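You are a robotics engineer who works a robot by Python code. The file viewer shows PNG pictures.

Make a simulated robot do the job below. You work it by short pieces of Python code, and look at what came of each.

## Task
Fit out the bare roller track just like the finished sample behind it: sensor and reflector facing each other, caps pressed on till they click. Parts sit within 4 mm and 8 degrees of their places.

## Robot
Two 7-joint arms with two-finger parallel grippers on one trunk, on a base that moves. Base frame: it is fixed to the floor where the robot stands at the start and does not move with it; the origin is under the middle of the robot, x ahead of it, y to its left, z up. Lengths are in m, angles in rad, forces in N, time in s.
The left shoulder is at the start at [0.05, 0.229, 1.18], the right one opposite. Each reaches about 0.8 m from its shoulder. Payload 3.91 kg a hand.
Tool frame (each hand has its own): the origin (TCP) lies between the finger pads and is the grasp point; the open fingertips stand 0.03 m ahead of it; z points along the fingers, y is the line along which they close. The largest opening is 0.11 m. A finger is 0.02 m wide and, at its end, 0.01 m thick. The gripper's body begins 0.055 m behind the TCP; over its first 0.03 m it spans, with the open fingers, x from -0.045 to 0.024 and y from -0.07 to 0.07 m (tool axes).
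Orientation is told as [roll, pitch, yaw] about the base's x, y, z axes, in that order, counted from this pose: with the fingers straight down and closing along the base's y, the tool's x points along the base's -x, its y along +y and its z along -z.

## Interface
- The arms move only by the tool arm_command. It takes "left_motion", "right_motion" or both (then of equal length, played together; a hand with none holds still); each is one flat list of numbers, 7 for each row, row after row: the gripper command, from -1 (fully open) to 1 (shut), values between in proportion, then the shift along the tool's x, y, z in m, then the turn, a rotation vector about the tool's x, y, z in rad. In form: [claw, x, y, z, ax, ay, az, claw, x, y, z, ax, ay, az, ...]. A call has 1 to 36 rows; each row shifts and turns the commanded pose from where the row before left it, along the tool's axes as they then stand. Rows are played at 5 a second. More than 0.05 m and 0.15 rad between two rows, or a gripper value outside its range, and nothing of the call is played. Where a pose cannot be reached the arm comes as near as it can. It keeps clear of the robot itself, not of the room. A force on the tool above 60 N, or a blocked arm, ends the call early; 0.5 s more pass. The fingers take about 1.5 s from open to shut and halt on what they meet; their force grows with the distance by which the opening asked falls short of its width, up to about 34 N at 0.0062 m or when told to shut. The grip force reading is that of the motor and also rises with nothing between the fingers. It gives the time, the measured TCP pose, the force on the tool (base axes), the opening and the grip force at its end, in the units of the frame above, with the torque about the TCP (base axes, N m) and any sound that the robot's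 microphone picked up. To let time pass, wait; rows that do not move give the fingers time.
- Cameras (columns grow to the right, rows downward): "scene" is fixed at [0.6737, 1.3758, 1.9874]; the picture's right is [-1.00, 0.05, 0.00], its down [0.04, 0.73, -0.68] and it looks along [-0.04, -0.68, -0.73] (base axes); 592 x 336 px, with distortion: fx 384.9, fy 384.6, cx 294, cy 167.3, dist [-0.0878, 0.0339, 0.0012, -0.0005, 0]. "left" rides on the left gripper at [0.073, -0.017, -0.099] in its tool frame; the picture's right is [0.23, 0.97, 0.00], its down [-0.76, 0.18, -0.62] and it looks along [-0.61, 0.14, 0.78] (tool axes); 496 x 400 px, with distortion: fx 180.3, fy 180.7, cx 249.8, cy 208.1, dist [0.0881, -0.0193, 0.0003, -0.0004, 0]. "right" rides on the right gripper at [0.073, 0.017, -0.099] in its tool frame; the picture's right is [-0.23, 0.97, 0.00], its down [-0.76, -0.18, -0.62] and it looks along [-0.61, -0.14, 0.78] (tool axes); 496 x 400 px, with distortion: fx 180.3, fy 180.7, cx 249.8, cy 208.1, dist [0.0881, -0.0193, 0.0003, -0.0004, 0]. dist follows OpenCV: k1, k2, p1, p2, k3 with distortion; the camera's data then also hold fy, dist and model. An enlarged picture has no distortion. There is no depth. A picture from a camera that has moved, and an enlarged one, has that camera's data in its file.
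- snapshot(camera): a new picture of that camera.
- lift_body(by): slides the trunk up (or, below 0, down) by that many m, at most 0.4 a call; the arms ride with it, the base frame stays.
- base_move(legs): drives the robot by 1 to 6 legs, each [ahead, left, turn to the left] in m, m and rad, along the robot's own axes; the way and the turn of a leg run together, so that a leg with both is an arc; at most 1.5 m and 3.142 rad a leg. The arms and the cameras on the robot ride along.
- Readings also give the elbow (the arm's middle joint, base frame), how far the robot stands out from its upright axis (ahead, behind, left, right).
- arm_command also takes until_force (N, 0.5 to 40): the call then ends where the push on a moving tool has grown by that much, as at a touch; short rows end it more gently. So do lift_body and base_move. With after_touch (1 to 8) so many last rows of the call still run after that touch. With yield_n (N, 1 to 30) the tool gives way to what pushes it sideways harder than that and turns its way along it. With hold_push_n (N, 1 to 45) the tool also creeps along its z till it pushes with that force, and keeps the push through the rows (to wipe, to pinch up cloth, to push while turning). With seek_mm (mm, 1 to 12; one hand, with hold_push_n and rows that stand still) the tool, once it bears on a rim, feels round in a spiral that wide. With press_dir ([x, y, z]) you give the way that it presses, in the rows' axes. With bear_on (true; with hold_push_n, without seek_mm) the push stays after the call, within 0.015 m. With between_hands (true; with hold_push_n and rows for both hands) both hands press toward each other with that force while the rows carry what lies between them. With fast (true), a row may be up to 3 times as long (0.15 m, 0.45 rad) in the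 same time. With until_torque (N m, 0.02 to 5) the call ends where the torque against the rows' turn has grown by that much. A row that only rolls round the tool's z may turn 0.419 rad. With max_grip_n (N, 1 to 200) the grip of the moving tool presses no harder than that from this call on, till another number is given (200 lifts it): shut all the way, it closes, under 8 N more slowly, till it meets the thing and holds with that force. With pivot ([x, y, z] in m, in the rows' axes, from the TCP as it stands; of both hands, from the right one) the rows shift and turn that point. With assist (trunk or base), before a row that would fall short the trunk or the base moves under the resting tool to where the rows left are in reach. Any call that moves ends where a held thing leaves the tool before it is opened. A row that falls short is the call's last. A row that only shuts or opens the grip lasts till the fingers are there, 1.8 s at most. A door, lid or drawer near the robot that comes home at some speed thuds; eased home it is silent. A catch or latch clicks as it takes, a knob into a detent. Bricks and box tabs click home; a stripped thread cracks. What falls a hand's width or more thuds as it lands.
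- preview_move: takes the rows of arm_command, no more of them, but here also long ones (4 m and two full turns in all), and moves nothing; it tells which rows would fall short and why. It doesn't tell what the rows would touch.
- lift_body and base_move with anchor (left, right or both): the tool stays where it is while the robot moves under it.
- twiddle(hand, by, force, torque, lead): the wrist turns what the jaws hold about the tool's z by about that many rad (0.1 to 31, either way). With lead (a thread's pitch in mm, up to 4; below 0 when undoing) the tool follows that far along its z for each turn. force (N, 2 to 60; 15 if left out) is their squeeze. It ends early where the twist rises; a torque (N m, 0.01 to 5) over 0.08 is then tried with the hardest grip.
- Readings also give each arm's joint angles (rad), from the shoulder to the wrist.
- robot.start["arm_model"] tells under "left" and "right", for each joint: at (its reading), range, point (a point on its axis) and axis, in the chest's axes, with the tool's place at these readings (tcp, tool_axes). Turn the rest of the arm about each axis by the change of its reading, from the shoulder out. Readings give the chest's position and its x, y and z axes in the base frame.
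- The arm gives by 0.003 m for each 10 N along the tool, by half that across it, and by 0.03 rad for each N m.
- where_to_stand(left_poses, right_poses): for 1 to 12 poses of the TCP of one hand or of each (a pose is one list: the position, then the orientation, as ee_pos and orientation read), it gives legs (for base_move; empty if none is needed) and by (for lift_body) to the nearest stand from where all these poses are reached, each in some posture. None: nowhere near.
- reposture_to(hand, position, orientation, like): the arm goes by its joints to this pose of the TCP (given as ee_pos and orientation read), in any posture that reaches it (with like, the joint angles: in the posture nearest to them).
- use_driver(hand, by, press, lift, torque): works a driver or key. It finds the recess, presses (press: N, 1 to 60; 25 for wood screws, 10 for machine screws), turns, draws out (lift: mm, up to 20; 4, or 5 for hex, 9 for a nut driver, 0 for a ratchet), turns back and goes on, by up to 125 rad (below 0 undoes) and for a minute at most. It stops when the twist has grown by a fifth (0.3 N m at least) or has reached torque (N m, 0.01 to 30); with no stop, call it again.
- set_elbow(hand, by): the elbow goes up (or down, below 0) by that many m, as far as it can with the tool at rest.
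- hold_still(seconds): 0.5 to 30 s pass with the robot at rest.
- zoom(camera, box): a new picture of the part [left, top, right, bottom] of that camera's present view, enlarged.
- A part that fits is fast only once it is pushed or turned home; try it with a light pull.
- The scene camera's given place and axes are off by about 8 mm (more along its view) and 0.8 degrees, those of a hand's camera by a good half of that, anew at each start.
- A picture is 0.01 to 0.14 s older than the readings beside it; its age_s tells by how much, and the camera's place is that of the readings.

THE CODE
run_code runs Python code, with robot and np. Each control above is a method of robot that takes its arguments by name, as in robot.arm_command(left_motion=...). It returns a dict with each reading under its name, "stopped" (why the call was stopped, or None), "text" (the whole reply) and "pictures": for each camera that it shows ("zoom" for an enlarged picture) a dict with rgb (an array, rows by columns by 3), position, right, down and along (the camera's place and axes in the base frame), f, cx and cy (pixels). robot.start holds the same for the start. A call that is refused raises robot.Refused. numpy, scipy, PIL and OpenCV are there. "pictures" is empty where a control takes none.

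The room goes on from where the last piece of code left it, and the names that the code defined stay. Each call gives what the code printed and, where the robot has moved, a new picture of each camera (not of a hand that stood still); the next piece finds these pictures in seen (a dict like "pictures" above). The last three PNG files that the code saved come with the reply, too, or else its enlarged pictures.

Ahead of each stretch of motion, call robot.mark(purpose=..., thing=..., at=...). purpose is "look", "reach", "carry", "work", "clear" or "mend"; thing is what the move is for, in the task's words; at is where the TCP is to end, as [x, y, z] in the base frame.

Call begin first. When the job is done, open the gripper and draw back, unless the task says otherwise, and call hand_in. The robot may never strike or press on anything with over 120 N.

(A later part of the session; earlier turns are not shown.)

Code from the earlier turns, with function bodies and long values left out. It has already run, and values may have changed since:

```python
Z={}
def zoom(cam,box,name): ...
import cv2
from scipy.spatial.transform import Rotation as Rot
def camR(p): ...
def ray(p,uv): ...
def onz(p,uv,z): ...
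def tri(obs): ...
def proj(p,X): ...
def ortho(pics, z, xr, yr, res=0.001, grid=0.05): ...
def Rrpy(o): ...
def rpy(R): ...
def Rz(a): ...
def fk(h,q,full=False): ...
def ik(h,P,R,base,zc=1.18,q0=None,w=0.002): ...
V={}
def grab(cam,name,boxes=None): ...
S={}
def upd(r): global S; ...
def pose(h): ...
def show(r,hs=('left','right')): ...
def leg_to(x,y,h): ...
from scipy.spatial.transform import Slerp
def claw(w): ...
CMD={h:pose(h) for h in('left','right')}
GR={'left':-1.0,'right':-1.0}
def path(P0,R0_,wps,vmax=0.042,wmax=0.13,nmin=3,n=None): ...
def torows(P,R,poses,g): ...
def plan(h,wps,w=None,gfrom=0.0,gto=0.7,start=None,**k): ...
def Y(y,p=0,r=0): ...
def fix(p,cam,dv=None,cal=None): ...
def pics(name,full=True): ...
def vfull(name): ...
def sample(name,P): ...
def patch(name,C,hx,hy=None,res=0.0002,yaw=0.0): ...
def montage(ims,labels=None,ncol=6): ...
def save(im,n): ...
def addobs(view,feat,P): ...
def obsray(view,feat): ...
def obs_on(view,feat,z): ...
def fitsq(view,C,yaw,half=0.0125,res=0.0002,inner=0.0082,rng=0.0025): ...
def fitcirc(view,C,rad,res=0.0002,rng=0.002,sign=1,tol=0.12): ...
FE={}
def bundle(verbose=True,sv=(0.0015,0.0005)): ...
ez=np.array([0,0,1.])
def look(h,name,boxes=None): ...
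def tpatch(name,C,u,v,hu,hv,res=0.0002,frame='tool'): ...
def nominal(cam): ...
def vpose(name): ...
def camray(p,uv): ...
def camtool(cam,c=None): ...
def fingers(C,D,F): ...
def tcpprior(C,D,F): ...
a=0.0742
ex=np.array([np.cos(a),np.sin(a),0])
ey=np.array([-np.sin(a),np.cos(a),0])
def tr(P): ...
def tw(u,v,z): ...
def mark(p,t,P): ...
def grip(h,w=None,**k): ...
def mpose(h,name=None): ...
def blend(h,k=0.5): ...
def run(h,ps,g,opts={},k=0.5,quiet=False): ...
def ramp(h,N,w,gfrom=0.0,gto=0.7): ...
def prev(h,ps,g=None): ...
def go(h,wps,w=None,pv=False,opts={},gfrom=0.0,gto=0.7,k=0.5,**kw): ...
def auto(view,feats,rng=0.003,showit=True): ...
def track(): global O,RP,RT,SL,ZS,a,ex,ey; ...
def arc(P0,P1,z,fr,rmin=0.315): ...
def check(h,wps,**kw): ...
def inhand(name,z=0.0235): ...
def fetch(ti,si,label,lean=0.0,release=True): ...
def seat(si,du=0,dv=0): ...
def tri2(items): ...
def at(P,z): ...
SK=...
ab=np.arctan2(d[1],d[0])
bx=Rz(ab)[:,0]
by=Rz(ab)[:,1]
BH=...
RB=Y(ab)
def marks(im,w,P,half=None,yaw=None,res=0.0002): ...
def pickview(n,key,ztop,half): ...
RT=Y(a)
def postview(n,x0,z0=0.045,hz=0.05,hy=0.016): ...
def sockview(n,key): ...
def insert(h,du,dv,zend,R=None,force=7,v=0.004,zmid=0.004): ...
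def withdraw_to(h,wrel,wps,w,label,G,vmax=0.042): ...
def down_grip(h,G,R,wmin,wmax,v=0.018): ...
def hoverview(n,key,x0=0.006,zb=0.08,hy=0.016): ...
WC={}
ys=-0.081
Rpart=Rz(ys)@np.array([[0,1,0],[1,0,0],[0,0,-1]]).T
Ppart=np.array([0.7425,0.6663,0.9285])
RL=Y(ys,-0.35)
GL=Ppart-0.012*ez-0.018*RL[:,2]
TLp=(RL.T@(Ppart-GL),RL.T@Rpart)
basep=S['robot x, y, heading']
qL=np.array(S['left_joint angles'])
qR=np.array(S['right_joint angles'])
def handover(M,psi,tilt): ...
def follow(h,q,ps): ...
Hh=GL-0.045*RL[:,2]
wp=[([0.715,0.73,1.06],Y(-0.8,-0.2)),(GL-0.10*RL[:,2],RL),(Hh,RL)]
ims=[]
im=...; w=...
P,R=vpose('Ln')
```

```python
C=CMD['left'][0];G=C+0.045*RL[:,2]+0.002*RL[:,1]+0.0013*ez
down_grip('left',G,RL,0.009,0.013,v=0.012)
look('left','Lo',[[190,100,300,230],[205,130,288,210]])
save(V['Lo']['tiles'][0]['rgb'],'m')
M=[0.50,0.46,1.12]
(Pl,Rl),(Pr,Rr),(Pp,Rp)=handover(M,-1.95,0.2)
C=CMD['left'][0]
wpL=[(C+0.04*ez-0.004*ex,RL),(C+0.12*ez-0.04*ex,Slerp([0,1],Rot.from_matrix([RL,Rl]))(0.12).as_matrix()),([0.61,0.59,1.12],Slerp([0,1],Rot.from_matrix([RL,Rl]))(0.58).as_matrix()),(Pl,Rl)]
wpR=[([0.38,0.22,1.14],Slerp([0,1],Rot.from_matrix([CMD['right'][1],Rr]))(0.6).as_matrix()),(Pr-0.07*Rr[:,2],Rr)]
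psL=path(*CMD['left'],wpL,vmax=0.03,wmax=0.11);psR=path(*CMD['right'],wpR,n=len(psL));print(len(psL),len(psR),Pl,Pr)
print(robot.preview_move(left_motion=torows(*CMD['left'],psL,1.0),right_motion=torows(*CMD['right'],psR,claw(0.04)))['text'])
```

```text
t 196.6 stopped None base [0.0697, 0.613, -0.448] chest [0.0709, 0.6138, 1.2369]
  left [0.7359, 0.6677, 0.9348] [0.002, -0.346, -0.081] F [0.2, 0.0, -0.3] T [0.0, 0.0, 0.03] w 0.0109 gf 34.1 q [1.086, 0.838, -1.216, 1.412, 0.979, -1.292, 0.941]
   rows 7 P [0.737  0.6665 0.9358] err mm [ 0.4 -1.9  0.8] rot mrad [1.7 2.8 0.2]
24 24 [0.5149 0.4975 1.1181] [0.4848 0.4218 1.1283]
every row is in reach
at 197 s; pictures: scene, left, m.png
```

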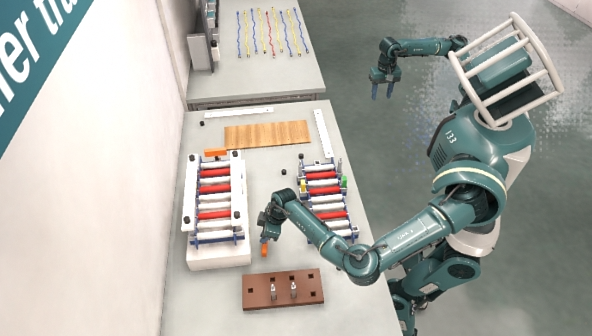

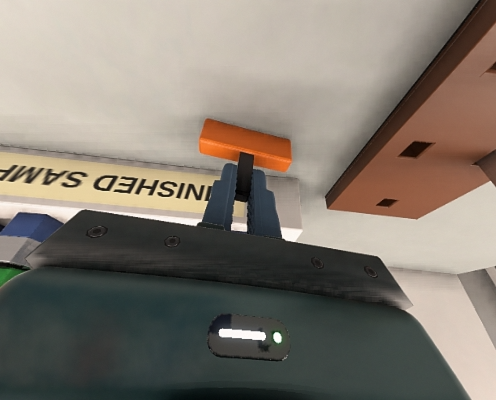

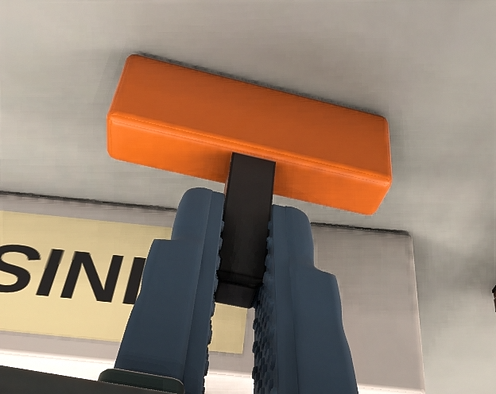

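```python
def run2(psL,gL,psR,gR,opts={},k=0.5):
    r=upd(robot.arm_command(left_motion=torows(*CMD['left'],psL,gL),right_motion=torows(*CMD['right'],psR,gR),**opts))
    show(r)
    for h,ps,g in(('left',psL,gL),('right',psR,gR)):
        GR[h]=float(np.atleast_1d(g)[-1]);CMD[h]=ps[-1];P,R=blend(h,1.0 if r['stopped'] else k)
        print('   ',h,'err mm',np.round((P-ps[-1][0])*1000,1),'rot mrad',np.round(Rot.from_matrix(R@ps[-1][1].T).as_rotvec()*1000,1))
    return r
mark('mend','end stop (orange), passed to the right hand to turn it upright',Pl)
run2(psL,1.0,psR,ramp('right',len(psR),0.04))
look('left','Lp',[[190,100,300,230],[195,105,295,185]]);look('right','Rp',[[190,100,310,230],[205,120,288,200]])
# part as seen by both
def drawpart(n,Pp,Rp,tile):
    p=pics(n)[tile];im=p['rgb'].copy()
    for (hx,hy,z0,z1) in((0.04,0.008,0.04,0.07),(0.006,0.006,0,0.04)):
        c=np.array([[sx*hx,sy*hy,z] for z in(z0,z1) for sx,sy in((1,1),(1,-1),(-1,-1),(-1,1))])@Rp.T+Pp;uv=np.round(proj(p,c)).astype(int)
        for i,j in[(0,1),(1,2),(2,3),(3,0),(4,5),(5,6),(6,7),(7,4),(0,4),(1,5),(2,6),(3,7)]: cv2.line(im,tuple(map(int,uv[i])),tuple(map(int,uv[j])),(0,255,255),1)
    return im
P,R=vpose('Lo');Rpart=Rz(ys-0.006)@np.array([[0,1,0],[1,0,0],[0,0,-1]]).T
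t=R.T@(np.array([0.7433,0.6677,0.9305])-P);t[1]=0;TLp=(t,RL.T@Rz(ys)@np.array([[0,1,0],[1,0,0],[0,0,-1]]).T);print(t)
P,R=vpose('Lp');Pp,Rp=P+R@TLp[0],R@TLp[1]
save(np.hstack([drawpart('Lp',Pp,Rp,1),drawpart('Rp',Pp,Rp,1)]),'m')
P,R=vpose('Rp');print(R.T@(Pp+0.077*Rp[:,2]-P),R.T@Rp)
```

```text
t 201.9 stopped None base [0.0697, 0.613, -0.448] chest [0.0703, 0.6145, 1.2308]
  left [0.514, 0.4984, 1.1171] [-0.04, 1.421, 1.156] F [-0.6, -0.5, -1.2] T [0.0, 0.01, 0.02] w 0.0109 gf 34.2 q [0.702, 0.829, -0.695, 1.854, 2.206, -0.899, 2.059]
  right [0.4586, 0.3558, 1.1423] [1.365, 0.006, -0.379] F [-0.2, 0.2, -0.4] T [-0.01, -0.01, 0.02] w 0.0405 gf 0.0 q [1.164, 0.857, -1.182, 1.726, -0.611, 0.888, -2.815]
    left err mm [-0.5  0.6 -0.7] rot mrad [-2.2 -5.7  2.9]
    right err mm [-0.1 -1.8  0.5] rot mrad [-2.5  6.9  0.7]
[-0.0025  0.      0.0075]
[0.0009 0.0005 0.0702] [[ 0.9999 -0.0111  0.0016]
 [-0.0111 -0.9999 -0.0044]
 [ 0.0017  0.0044 -1.    ]]
at 202 s; pictures: scene, right, left, m.png
```

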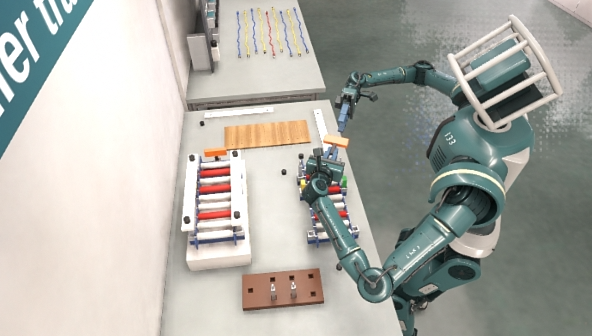

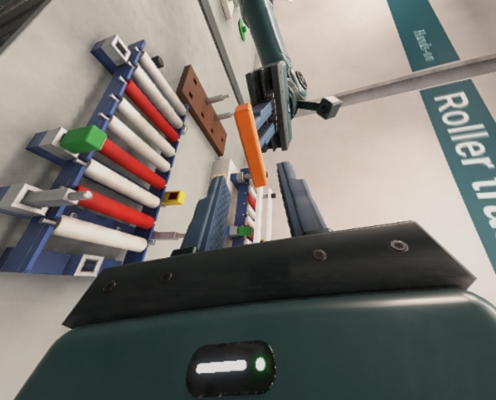

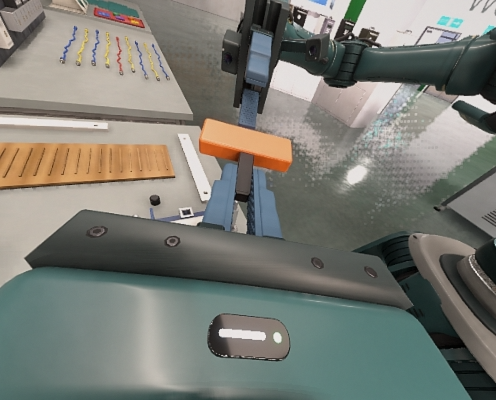

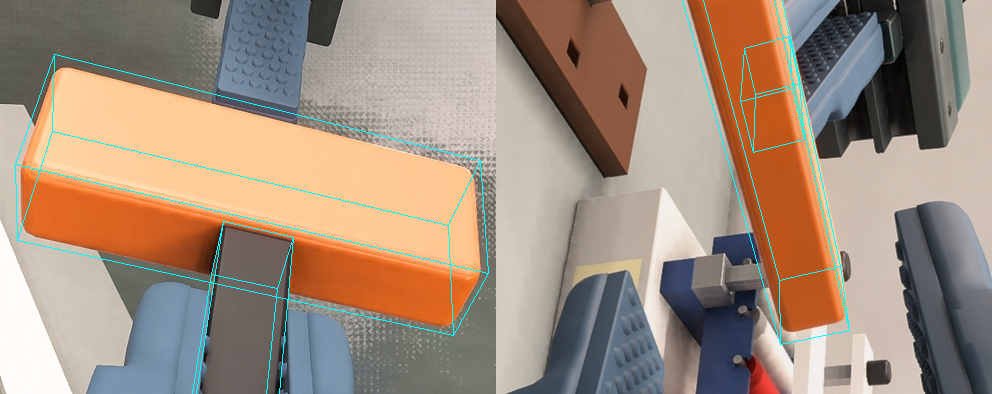

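```python
C,Rc=CMD['right'];P,R=vpose('Rp')
G=C+R@np.array([0.0006,0.0002,0.0705]);Rg=Rc@Rot.from_rotvec([0.002,0,-0.005]).as_matrix()
mark('mend','end stop (orange), taken over by the right hand',G)
down_grip('right',G,Rg,0.013,0.018,v=0.018)
show(S)
```

```text
t 204.1 stopped None base [0.0697, 0.613, -0.448] chest [0.0704, 0.6145, 1.2306]
  right [0.4838, 0.4213, 1.1275] [1.371, -0.001, -0.38] F [0.5, 0.6, 0.7] T [0.04, -0.02, 0.01] w 0.015 gf 34.2 q [1.189, 0.709, -1.265, 1.735, -0.695, 0.726, -2.765]
   rows 7 P [0.4838 0.4215 1.128 ] err mm [-0.4 -0.  -0.4] rot mrad [ 4.7 -1.  -2.6]
t 204.1 stopped None base [0.0697, 0.613, -0.448] chest [0.0704, 0.6145, 1.2306]
  left [0.5144, 0.4973, 1.1159] [-0.036, 1.419, 1.157] F [-0.9, -0.7, -1.4] T [0.03, 0.02, -0.03] w 0.0109 gf 33.7 q [0.703, 0.829, -0.696, 1.854, 2.204, -0.901, 2.059]
  right [0.4838, 0.4213, 1.1275] [1.371, -0.001, -0.38] F [0.5, 0.6, 0.7] T [0.04, -0.02, 0.01] w 0.015 gf 34.2 q [1.189, 0.709, -1.265, 1.735, -0.695, 0.726, -2.765]
at 204 s; pictures: scene, right
```

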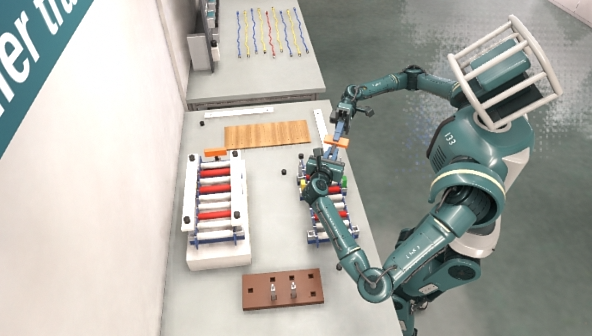

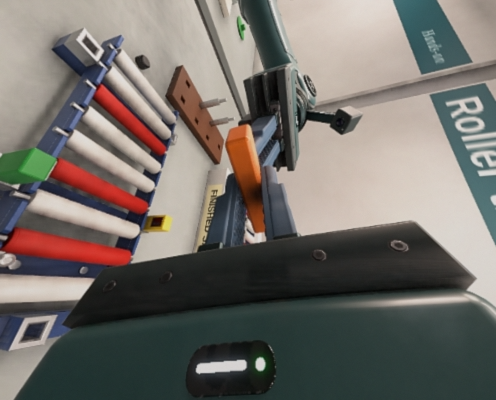

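```python
Pl_,Rl_=mpose('left');Pr_,Rr_=mpose('right')
TRp=(Rr_.T@(Pl_+Rl_@TLp[0]-Pr_),Rr_.T@Rl_@TLp[1]);print(TRp)
grip('left',0.032)
def sl(R0_,R1,f): return Slerp([0,1],Rot.from_matrix([R0_,R1]))(f).as_matrix()
C,Rc=CMD['left'];Gp4=at(BH['p4'],0.945)
wpL=[(C-0.05*Rc[:,2],Rc),([0.60,0.68,1.12],sl(Rc,RB,0.45)),(at(Gp4-0.02*by-0.01*bx,1.045),RB),(at(Gp4,1.0),RB)]
C,Rc=CMD['right'];H=at(SK['E'],0.994)
wpR=[(C-0.02*Rc[:,2],Rc),([0.50,0.35,1.13],sl(Rc,RT,0.55)),(at(H,1.075),RT),(H,RT)]
psL=path(*CMD['left'],wpL);psR=path(*CMD['right'],wpR);N=max(len(psL),len(psR))+1
psL=path(*CMD['left'],wpL,n=N);psR=path(*CMD['right'],wpR,n=N)
for (p,r_),(p2,r2) in list(zip(psL,psR))[::2]: print(p,p2,'stem tip',p2+r2@TRp[0])
print(robot.preview_move(left_motion=torows(*CMD['left'],psL,GR['left']),right_motion=torows(*CMD['right'],psR,1.0))['text'])
```

```text
(array([-0.0006,  0.0001,  0.0763]), array([[ 1.    , -0.0047, -0.0022],
       [-0.0047, -1.    , -0.0013],
       [-0.0022,  0.0013, -1.    ]]))
t 204.9 stopped None base [0.0697, 0.613, -0.448] chest [0.0704, 0.6145, 1.2306]
  left [0.513, 0.4977, 1.1185] [-0.038, 1.418, 1.157] F [-0.8, -0.5, -0.3] T [0.02, 0.02, -0.01] w 0.0321 gf 0.0 q [0.705, 0.829, -0.696, 1.854, 2.204, -0.901, 2.063]
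[0.5174 0.5047 1.1191] [0.4813 0.4155 1.1297] stem tip [0.5095 0.4847 1.1144]
[0.5369 0.5527 1.1252] [0.4773 0.3912 1.1322] stem tip [0.5034 0.4594 1.1099]
[0.5595 0.6022 1.1244] [0.4821 0.3729 1.1318] stem tip [0.5035 0.4363 1.0951]
[0.5797 0.643  1.1225] [0.49   0.3613 1.1312] stem tip [0.5065 0.4168 1.0814]
[0.6023 0.684  1.1197] [0.4988 0.3516 1.1302] stem tip [0.5106 0.3964 1.0695]
[0.6311 0.7281 1.1112] [0.5107 0.3399 1.124 ] stem tip [0.5183 0.3718 1.055 ]
[0.6629 0.772  1.0936] [0.5262 0.3291 1.1058] stem tip [0.53   0.3464 1.0316]
[0.6916 0.8136 1.067 ] [0.5349 0.3238 1.0782] stem tip [0.5357 0.3255 1.0019]
[0.7104 0.848  1.0286] [0.535  0.3238 1.0225] stem tip [0.5356 0.3239 0.9462]
[0.7151 0.859  1.    ] [0.535  0.3238 0.994 ] stem tip [0.5356 0.3239 0.9177]
every row is in reach
at 205 s; pictures: scene, left
```

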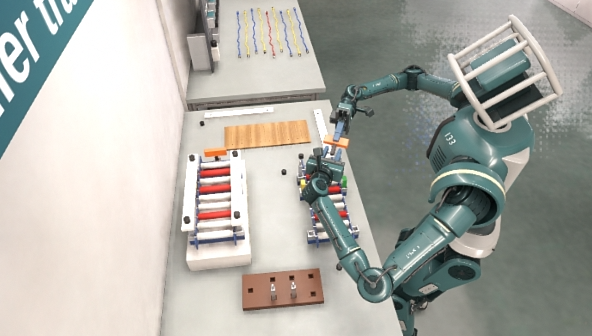

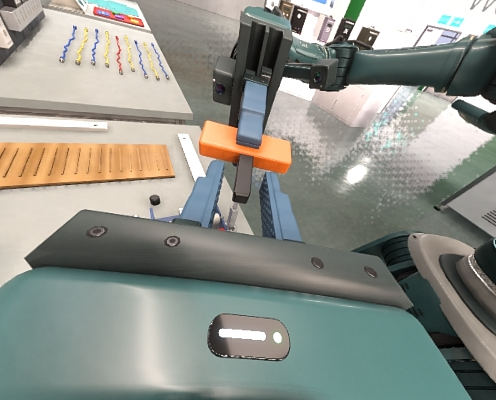

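```python
mark('carry','end stop (orange)',at(H,0.961))
run2(psL,ramp('left',N,0.032),psR,1.0)
look('right','Rq',[[190,90,310,230],[205,105,288,172],[180,20,304,120],[260,30,384,130],[150,100,250,200]])
im,wl=tpatch('Rq',[0,0,0.0063],[1,0,0],[0,1,0],0.05,0.016,res=0.0001)
cv2.rectangle(im,(100,80),(900,240),(255,0,255),1)
im2,w=patch('Rq',tw(0,-0.18,ZS),0.05,0.05,res=0.0001,yaw=a);marks(im2,w,SK['E'],0.0125,res=0.0001)
save(np.vstack([im,im2[250:800]]),'m')
P,R=vpose('Rq');print(np.round((tr(P+R@TRp[0])-tr(SK['E']))*1000,1),rpy(R))
```

```text
t 209.1 stopped None base [0.0697, 0.613, -0.448] chest [0.0715, 0.6143, 1.2296]
  left [0.715, 0.8604, 0.999] [-0.001, 0.001, 0.045] F [-0.3, -0.1, 1.0] T [0.01, -0.03, -0.02] w 0.0321 gf 0.1 q [1.082, 1.173, -1.007, 1.321, 1.368, -1.63, 0.581]
  right [0.5359, 0.3235, 0.9933] [-0.004, 0.0, 0.075] F [0.0, 0.3, -0.1] T [0.0, 0.05, -0.02] w 0.0149 gf 34.0 q [1.616, 0.257, -1.81, 1.218, -1.452, 1.375, -2.717]
    left err mm [ 0.1  0.7 -0.9] rot mrad [-1.6  1.2  0.7]
    right err mm [ 0.8 -0.2 -0.5] rot mrad [-3.2  0.5  0.9]
[ 1.1 -0.3 13. ] [-0.0023  0.0016  0.0757]
at 209 s; pictures: scene, right, left, m.png
```

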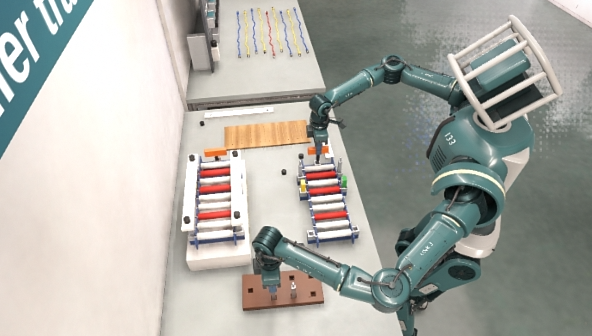

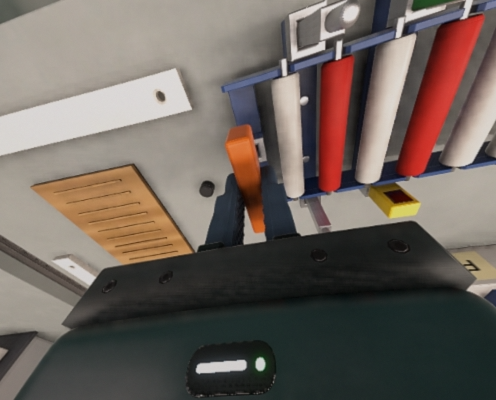

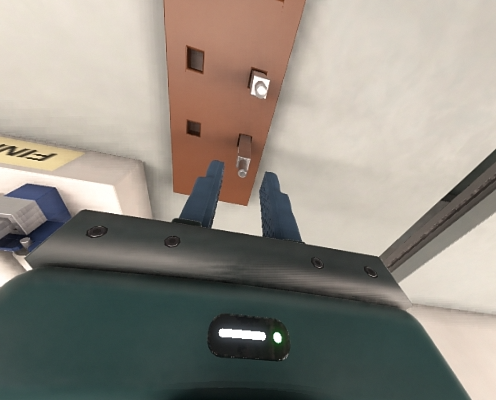

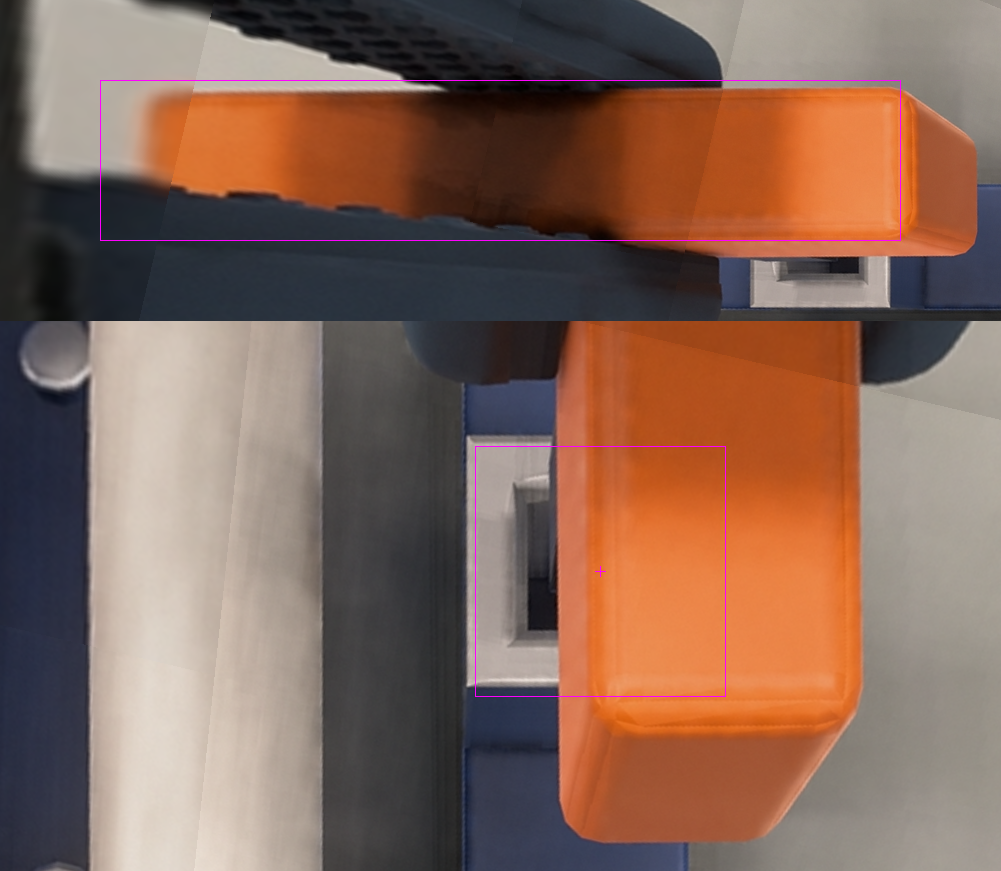

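```python
r=insert('right',-0.0008,-0.001,0.958,RT,v=0.0045)
look('right','Rr',[[190,90,310,230],[205,105,288,172]])
im2,w=patch('Rr',tw(0,-0.18,ZS),0.05,0.05,res=0.0001,yaw=a);marks(im2,w,SK['E'],0.0125,res=0.0001);save(im2[250:800],'m')
zoom('scene',[275,130,373,186],'s_e')
look('left','Ls',[[190,60,290,140],[190,120,300,230],[130,20,250,120]])
P,R=vpose('Ls');ims=[]
for key in('p4','p2'):
    im,w=patch('Ls',at(BH[key],0.94),0.015,res=0.0001,yaw=ab);marks(im,w,at(BH[key],0.94),0.006,res=0.0001);ims.append(im)
    im,w=patch('Ls',BH[key],0.015,res=0.0001,yaw=ab);marks(im,w,BH[key],0.0077,res=0.0001);ims.append(im)
save(np.hstack(ims),'m2');print(R.T@(BH['p4']-P))
```

```text
t 211.8 stopped stopped in row 11 (right hand): the force on the tool changed by as much as was asked; the commanded pose now lies on the row's line, as far along as the tool got base [0.0697, 0.613, -0.448] chest [0.071, 0.6138, 1.2299]
  right [0.5366, 0.3244, 0.9619] [0.001, -0.004, 0.074] F [-0.1, -0.7, 1.0] T [-0.02, -0.04, 0.0] w 0.0149 gf 33.7 q [1.567, 0.243, -1.831, 1.192, -1.475, 1.325, -2.724]
   rows 11 P [0.5362 0.3242 0.9618] err mm [ 0.1 -0.5  3.8] rot mrad [ 2.7 -3.4 -0.4]
s_e (335, 592, 3) {'position': array([0.6737, 1.3758, 1.9874]), 'right': array([-0.9987,  0.0518,  0.    ]), 'down': array([ 0.0379,  0.7309, -0.6814]), 'along': array([-0.0353, -0.6805, -0.7319]), 'f': 2287.5, 'cx': 116.5, 'cy': 223.1, 'age_s': 0.037}
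[-0.0001  0.0005  0.1206]
at 212 s; pictures: scene, right, m.png, s_e.png, m2.png
```

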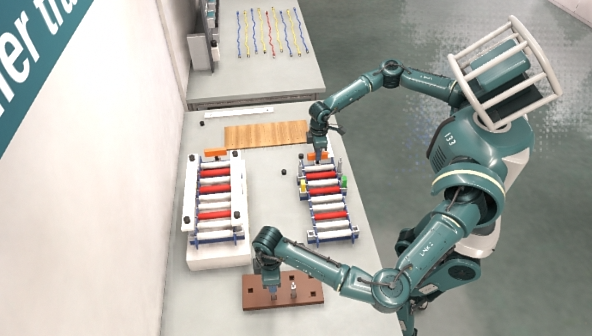

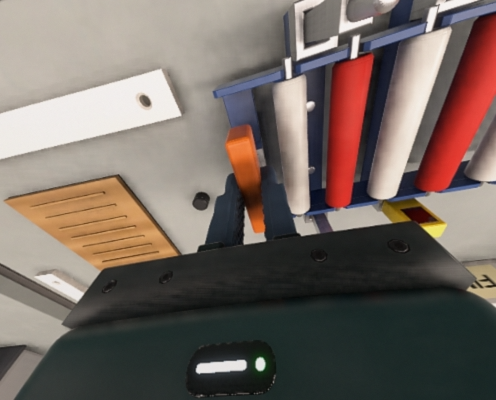

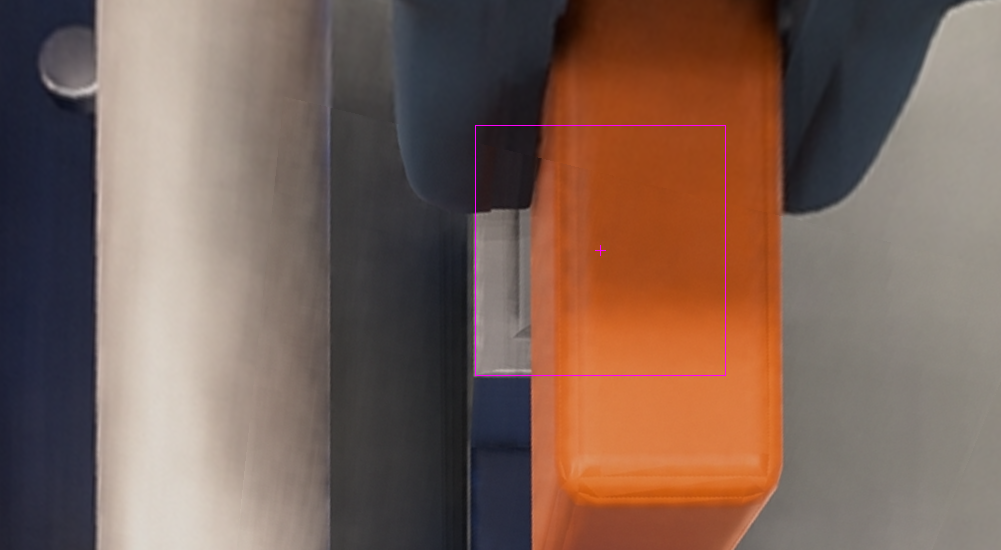

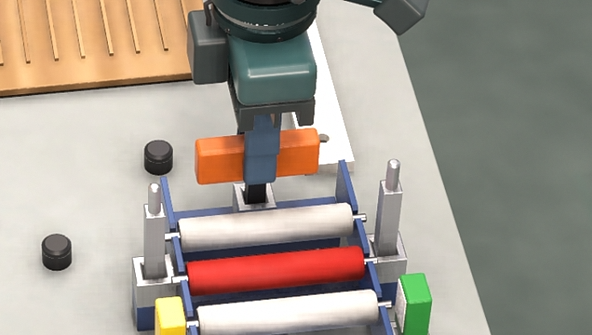

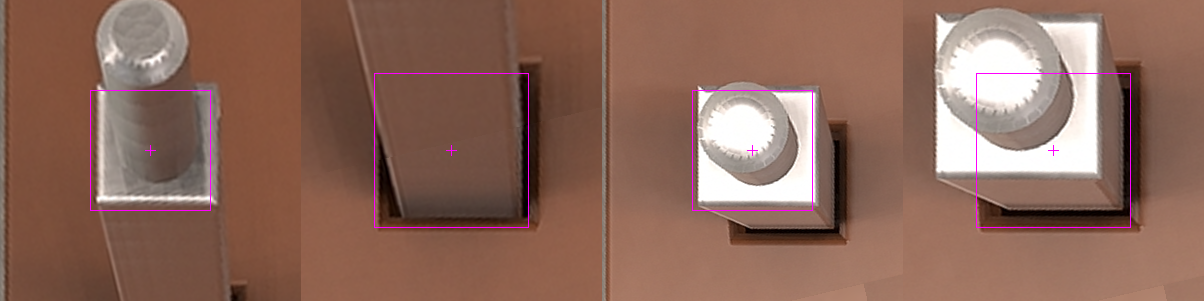

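```python
RA=(FE['h1']+FE['h2'])/2;d=FE['h1']-FE['h2'];yr1=np.arctan2(-d[0],d[1]);print(RA,yr1)
RP1=Y(yr1-np.pi/2)
C=CMD['right'][0]
withdraw_to('right',0.03,[(at(C,1.0),RT),(at(C-0.04*ey,1.02),Y(a-0.2)),(at(RA+0.02*ey,0.99),RP1),(at(RA,0.945),RP1)],0.05,'near guide rail',at(RA,0.891))
mark('reach','third post',Gp4)
C=CMD['left'][0];G=at(C+0.0006*bx-0.0003*by,0.945)
down_grip('left',G,RB,0.009,0.013)
H=at(SK['F3'],0.994);C=CMD['left'][0]
mark('carry','third post',at(H,0.964))
wp=[(at(C,0.98),RB),(at(C-0.025*by-0.005*bx,1.02),RB),([0.64,0.73,1.03],RT),(at(H,1.015),RT),(H,RT)]
check('left',wp,vmax=0.035);go('left',wp,vmax=0.035)
hoverview('Lt','F3')
```

```text
[0.4882 0.1028 0.8673] 0.07474731664970208
t 212.4 stopped None base [0.0697, 0.613, -0.448] chest [0.0711, 0.6137, 1.23]
  right [0.5365, 0.3244, 0.9618] [0.001, -0.003, 0.074] F [-0.9, 0.5, 0.4] T [0.01, 0.02, -0.01] w 0.0302 gf 0.0 q [1.567, 0.244, -1.831, 1.192, -1.473, 1.325, -2.724]
t 216.3 stopped None base [0.0697, 0.613, -0.448] chest [0.0711, 0.6137, 1.2296]
  right [0.4869, 0.1015, 0.9467] [-0.005, 0.0, -1.498] F [-0.2, 0.1, -0.1] T [-0.04, 0.02, -0.01] w 0.0505 gf 0.0 q [1.545, 0.559, -1.88, 0.984, -1.407, 1.295, -1.686]
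   rows 17 P [0.4873 0.1014 0.9466] err mm [-0.9 -1.4  1.6] rot mrad [ 0.2  4.3 -1. ]
t 218.4 stopped None base [0.0697, 0.613, -0.448] chest [0.0712, 0.6137, 1.2296]
  left [0.715, 0.8606, 0.9446] [-0.001, 0.001, 0.045] F [0.0, -0.1, 0.1] T [-0.01, 0.0, 0.0] w 0.011 gf 33.9 q [0.986, 1.141, -1.025, 1.274, 1.349, -1.51, 0.565]
   rows 7 P [0.7159 0.8602 0.9444] err mm [ 0.1  1.1 -0.6] rot mrad [-1.6  2.   0. ]
t 221.6 stopped None base [0.0697, 0.613, -0.448] chest [0.0711, 0.6137, 1.2295]
  left [0.5856, 0.651, 0.9942] [-0.002, 0.001, 0.076] F [0.4, 0.9, 0.3] T [0.03, 0.01, -0.02] w 0.011 gf 34.1 q [1.07, 0.908, -1.068, 1.84, 1.306, -1.737, 1.353]
   rows 14 P [0.5857 0.6508 0.9935] err mm [-0.  -0.7 -0.5] rot mrad [-2.   1.3  0.6]
by camera: hand minus socket (u,v) mm [-0.1 -1.1  8.4] [-0.0018  0.0019  0.0742]
at 222 s; pictures: scene, right, left, m.png
```

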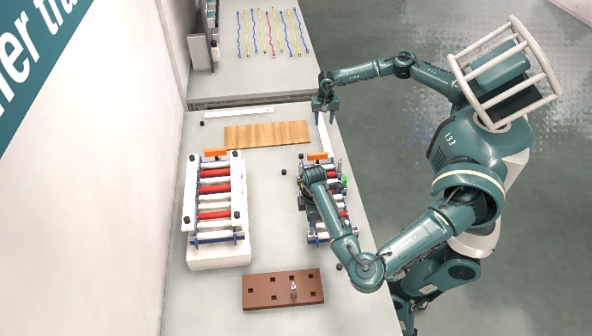

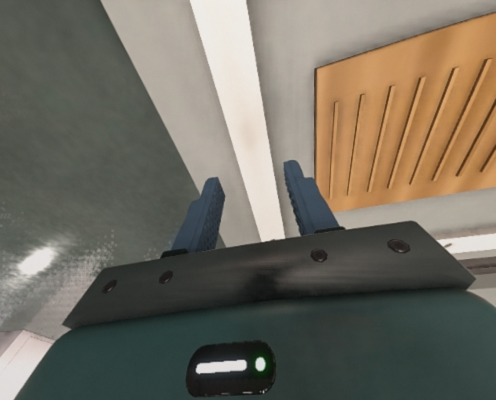

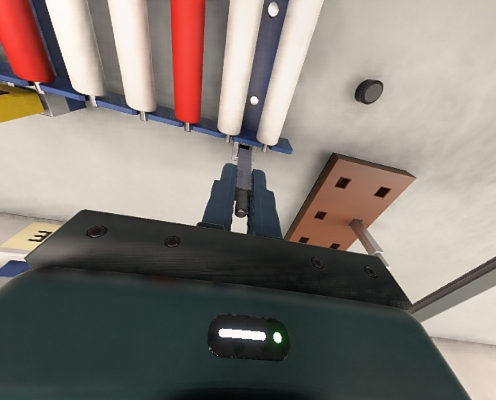

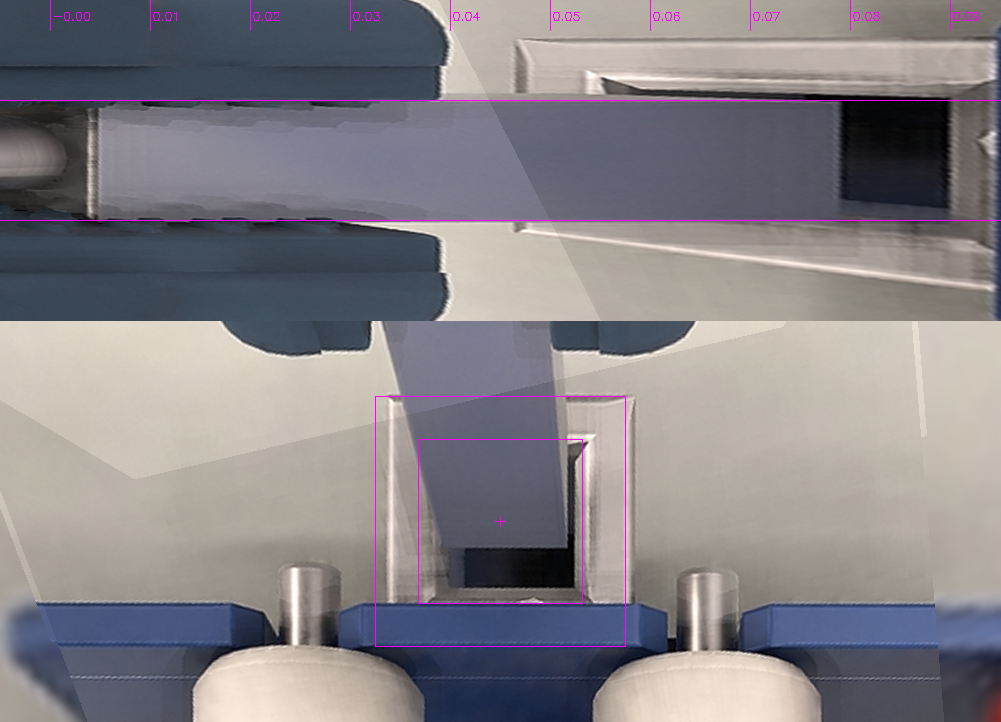

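```python
r=insert('left',0.0,0.0,0.9605,RT,v=0.0045)
if CMD['left'][0][2]>0.967: raise RuntimeError('not home')
C=CMD['left'][0];G=at(BH['p2']+0.0003*bx,0.945)
withdraw_to('left',0.03,[(at(C,1.005),RT),(at(C+0.035*ey+0.01*ex,1.03),RT),(at(G-0.04*by-0.01*bx,1.025),RB),(at(G,1.0),RB)],0.03,'fourth post',G,vmax=0.035)
down_grip('left',G,RB,0.009,0.013)
H=at(SK['N3'],0.994);C=CMD['left'][0]
mark('carry','fourth post',at(H,0.964))
wp=[(at(C,0.98),RB),(at(C-0.02*by-0.02*bx,1.02),RB),([0.52,0.72,1.03],RT),(at(H,1.015),RT),(H,RT)]
check('left',wp,vmax=0.035);go('left',wp,vmax=0.035)
hoverview('Lu','N3')
```

```text
t 223.8 stopped None base [0.0697, 0.613, -0.448] chest [0.0708, 0.6138, 1.2296]
  left [0.5854, 0.6517, 0.9626] [-0.003, -0.003, 0.076] F [1.5, 0.7, 4.2] T [0.03, -0.06, -0.02] w 0.011 gf 34.0 q [1.014, 0.904, -1.091, 1.822, 1.25, -1.672, 1.339]
   rows 10 P [0.5865 0.6514 0.9625] err mm [0.8 0.3 2. ] rot mrad [-2.4 -3.1  0.8]
t 224.8 stopped None base [0.0697, 0.613, -0.448] chest [0.0711, 0.6137, 1.2295]
  left [0.5854, 0.6517, 0.9626] [-0.003, -0.005, 0.076] F [-0.1, 0.5, 0.5] T [-0.04, 0.01, -0.03] w 0.03 gf 0.1 q [1.014, 0.904, -1.091, 1.822, 1.25, -1.674, 1.34]
t 227.5 stopped None base [0.0697, 0.613, -0.448] chest [0.0711, 0.6137, 1.2295]
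  left [0.6547, 0.8557, 0.9997] [0.001, 0.0, 0.05] F [-0.5, -0.4, 0.1] T [0.03, 0.04, 0.02] w 0.03 gf 0.1 q [0.939, 1.337, -0.942, 1.637, 1.435, -1.592, 0.749]
   rows 11 P [0.6548 0.8552 0.9995] err mm [-0.6 -1.1 -0.5] rot mrad [1.4 0.3 4.9]
t 229.7 stopped None base [0.0697, 0.613, -0.448] chest [0.0711, 0.6137, 1.2295]
  left [0.6541, 0.8567, 0.9451] [0.002, 0.002, 0.039] F [0.2, -0.2, 0.0] T [0.03, 0.01, 0.02] w 0.0112 gf 34.5 q [0.845, 1.309, -0.983, 1.599, 1.391, -1.459, 0.731]
   rows 7 P [0.6553 0.8568 0.9447] err mm [-0.2  0.5 -0.3] rot mrad [ 2.2  2.2 -4.5]
t 233.3 stopped None base [0.0697, 0.613, -0.448] chest [0.0719, 0.6127, 1.2302]
  left [0.4362, 0.6407, 0.9939] [-0.001, 0.0, 0.076] F [-0.1, 0.7, 0.1] T [0.01, -0.02, -0.02] w 0.0112 gf 34.3 q [1.051, 0.923, -1.19, 2.337, 1.316, -1.745, 1.852]
   rows 16 P [0.4365 0.6403 0.9933] err mm [ 0.4  0.  -0.7] rot mrad [-0.5  1.1  0.9]
by camera: hand minus socket (u,v) mm [ 0.5 -0.4  8.2] [0.0002 0.0022 0.0748]
at 233 s; pictures: scene, left, m.png
```

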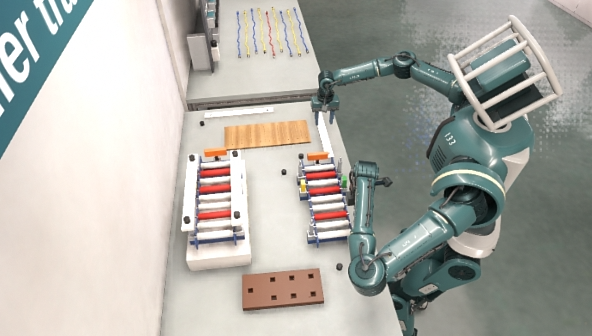

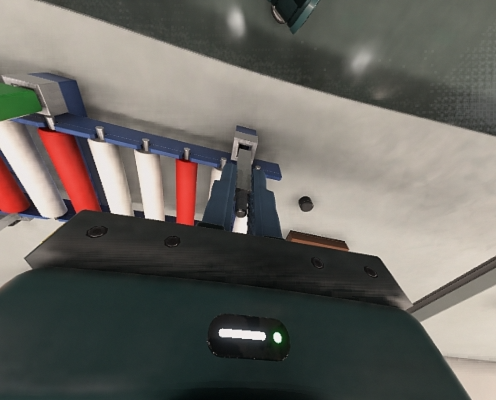

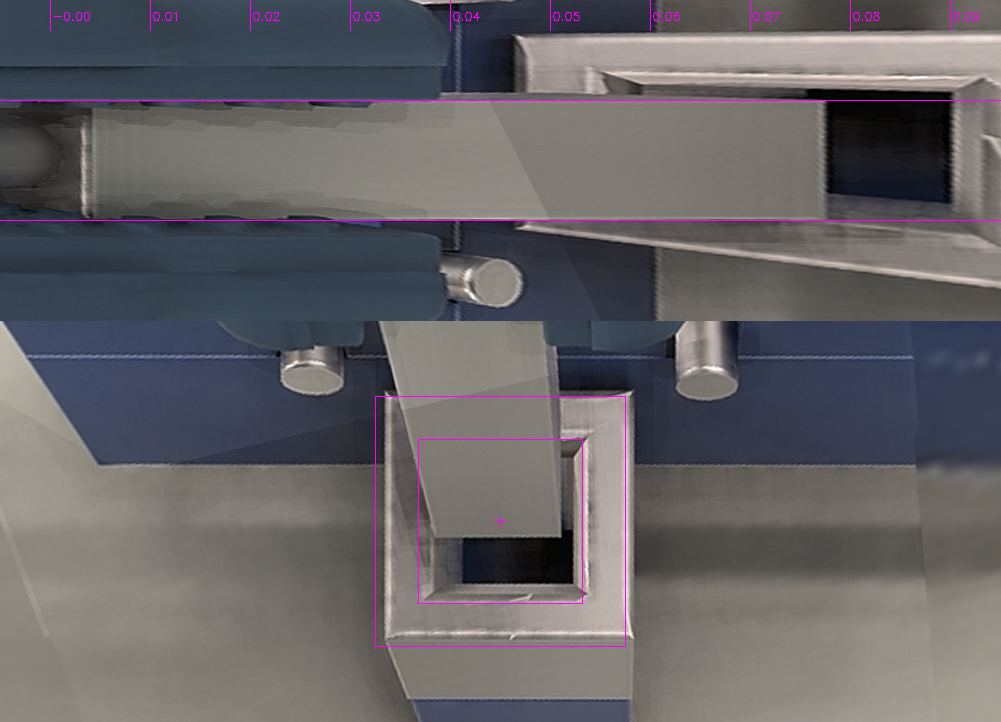

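```python
r=insert('left',0.0005,0.0005,0.9605,RT,v=0.0045)
if CMD['left'][0][2]>0.967: raise RuntimeError('not home')
# caps from the stored views
ims=[];lab=[];WC={}
for f,C,ns in(('c3',[0.501,0.765],('R8','R9','R10','L3','Lt','S')),('c1',[0.593,0.262],('R2','R11','Lb','Lc','Rq','S')),('c2',[0.666,0.346],('R2','R11','Lb','Lc','Lf','S')),('c4',[1.025,0.03],('R2','Lb','S'))):
    for n in ns:
        im,w_=patch(n,[C[0],C[1],0.877],0.02,res=0.0002);ims.append(cv2.convertScaleAbs(im,alpha=1.6));lab.append(n+f);WC[(n,f)]=w_
save(montage(ims,lab,6),'m')
```

```text
t 235.9 stopped stopped in row 10 (left hand): the force on the tool changed by as much as was asked; the commanded pose now lies on the row's line, as far along as the tool got base [0.0697, 0.613, -0.448] chest [0.0718, 0.6127, 1.2301]
  left [0.4355, 0.6403, 0.9642] [-0.001, 0.0, 0.076] F [-0.3, -0.4, 0.6] T [-0.01, 0.0, 0.01] w 0.0112 gf 34.2 q [0.99, 0.923, -1.234, 2.313, 1.223, -1.695, 1.831]
   rows 10 P [0.4361 0.6401 0.9643] err mm [0.2 0.3 3.8] rot mrad [0.1 0.3 1.1]
at 236 s; pictures: scene, left, m.png
```

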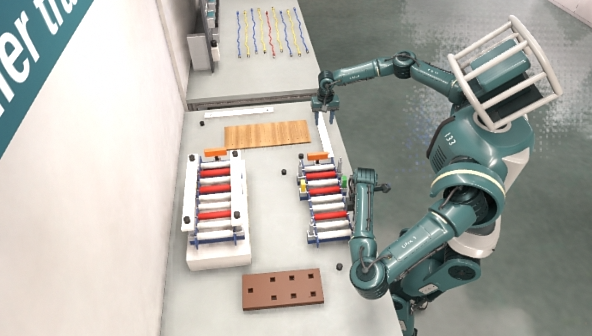

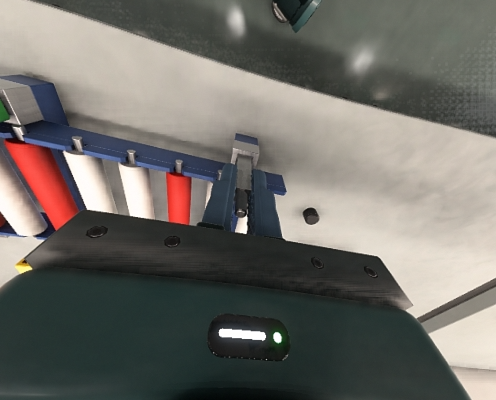

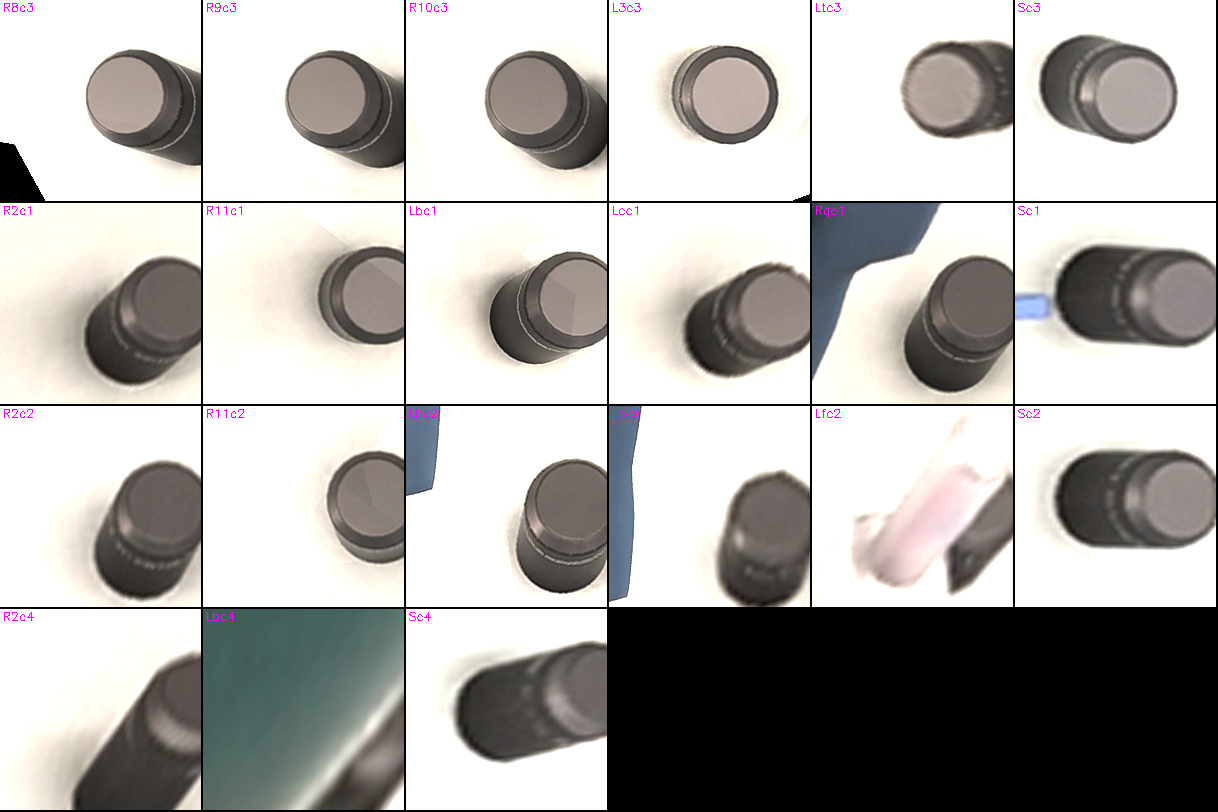

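```python
cp={'c3':{'R8':(126,95),'R9':(124,95),'R10':(122,96),'L3':(122,96),'S':(119,95)},
'c1':{'R11':(179,92),'Lb':(171,94),'Rq':(165,97),'S':(175,94),'R2':(170,96)},
'c2':{'R2':(165,96),'R11':(175,90),'Lb':(166,95),'S':(163,92)},'c4':{'S':(185,76),'R2':(205,81)}}
CAP={}
for f,d in cp.items():
    CAP[f],res_=tri2([(n,WC[(n,f)](*uv)) for n,uv in d.items()]);print(f,CAP[f],res_)
C=CMD['left'][0];RC3=Y(-0.45)
Hc=at(CAP['c3'],1.0)
withdraw_to('left',0.03,[(at(C,1.005),RT),(at(C+0.03*ey+0.012*ex,1.025),Y(-0.05)),(at(Hc-0.02*ey,1.015),RC3),(Hc,RC3)],0.038,'cap (near left)',at(CAP['c3'],0.893),vmax=0.035)
look('left','Lv')
look('right','Rt',[[180,0,304,100],[190,80,314,180],[190,150,314,250],[280,40,404,140]])
zoom('scene',[275,140,373,196],'s_p1');zoom('scene',[285,195,383,251],'s_p2')
```

```text
c3 [0.502  0.7607 0.8764] [0.3, 0.2, 0.2, 0.3, 0.2]
c1 [0.5944 0.2473 0.8763] [1.2, 0.1, 1.3, 0.7, 0.4]
c2 [0.668  0.3319 0.8751] [0.5, 0.9, 0.6, 0.5]
c4 [1.0311 0.0079 0.8743] [1.2, 1.2]
t 236.4 stopped None base [0.0697, 0.613, -0.448] chest [0.0718, 0.6127, 1.2302]
  left [0.4355, 0.6403, 0.9641] [-0.001, 0.0, 0.076] F [0.1, -0.4, 0.4] T [-0.02, 0.04, -0.01] w 0.03 gf 0.0 q [0.99, 0.923, -1.234, 2.313, 1.223, -1.695, 1.831]
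t 238.6 stopped None base [0.0697, 0.613, -0.448] chest [0.0718, 0.6127, 1.2302]
  left [0.5019, 0.7598, 0.9995] [-0.004, 0.0, -0.456] F [1.5, -0.3, -0.5] T [-0.01, 0.0, 0.0] w 0.0369 gf 0.1 q [0.972, 1.4, -1.086, 2.274, 1.433, -1.55, 0.841]
   rows 9 P [0.5019 0.7603 0.9997] err mm [-0.1 -0.4 -0.3] rot mrad [-3.9  1.9 -6.2]
s_p1 (335, 592, 3) {'position': array([0.6737, 1.3758, 1.9874]), 'right': array([-0.9987,  0.0518,  0.    ]), 'down': array([ 0.0379,  0.7309, -0.6814]), 'along': array([-0.0353, -0.6805, -0.7319]), 'f': 2287.5, 'cx': 116.5, 'cy': 163.1, 'age_s': 0.052}
s_p2 (335, 592, 3) {'position': array([0.6737, 1.3758, 1.9874]), 'right': array([-0.9987,  0.0518,  0.    ]), 'down': array([ 0.0379,  0.7309, -0.6814]), 'along': array([-0.0353, -0.6805, -0.7319]), 'f': 2270.1, 'cx': 57.8, 'cy': -163.6, 'age_s': 0.052}
at 239 s; pictures: scene, left, s_p1.png, s_p2.png
```

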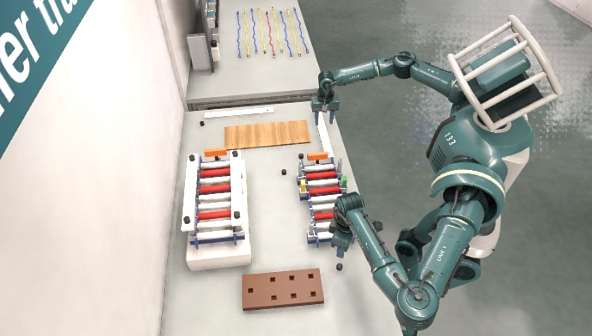

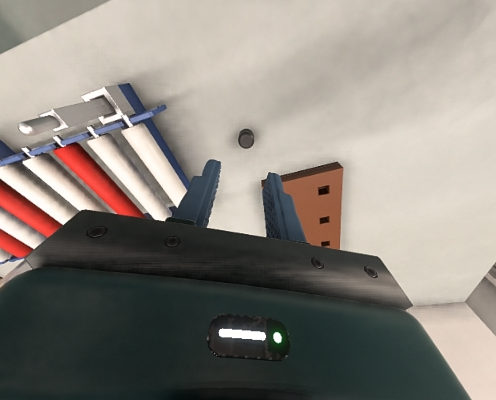

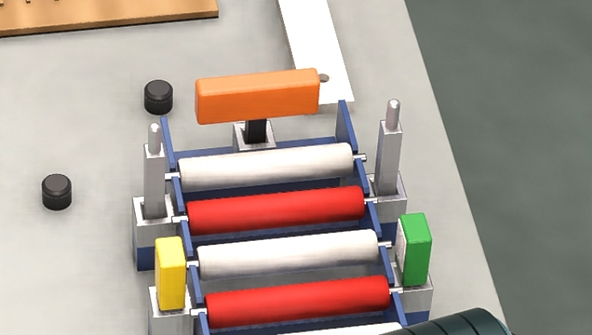

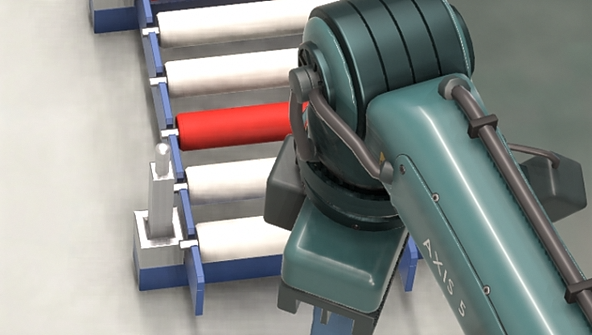

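```python
V['S2']={'cam':'scene','full':robot.snapshot(camera='scene')['pictures']['scene'],'tiles':[Z['s_p1'],Z['s_p2']]}
V['Lv']['tiles']+=[robot.zoom(camera='left',box=b)['pictures']['zoom'] for b in([5,85,88,152],[60,70,150,142])]
ims=[];lab=[]
for key,n in(('N1','S2'),('N1','Rq'),('N3','Lv'),('F1','S2'),('F1','Lf'),('F3','S2')):
    col=[]
    for z,hf in((ZS,0.0125),(0.9592,0.006),(0.9795,0.004)):
        im,w=patch(n,at(SK[key],z),0.016,res=0.00016,yaw=a);marks(im,w,at(SK[key],z),hf,res=0.00016);col.append(im)
    ims.append(np.vstack(col));lab.append(key+n)
save(montage(ims,lab,6),'m')
im,w=patch('Rt',at(RA+0.02*ey,0.8685),0.025,0.07,res=0.00012,yaw=yr1);marks(im,w,at(RA,0.8685),(0.016,0.045),res=0.00012);save(im,'m2')
P,R=vpose('Rt');print(R.T@(RA-P),rpy(R))
```

```text
[0.0012 0.0008 0.0795] [-0.0033  0.0008 -1.4955]
at 239 s; pictures: m.png, m2.png
```

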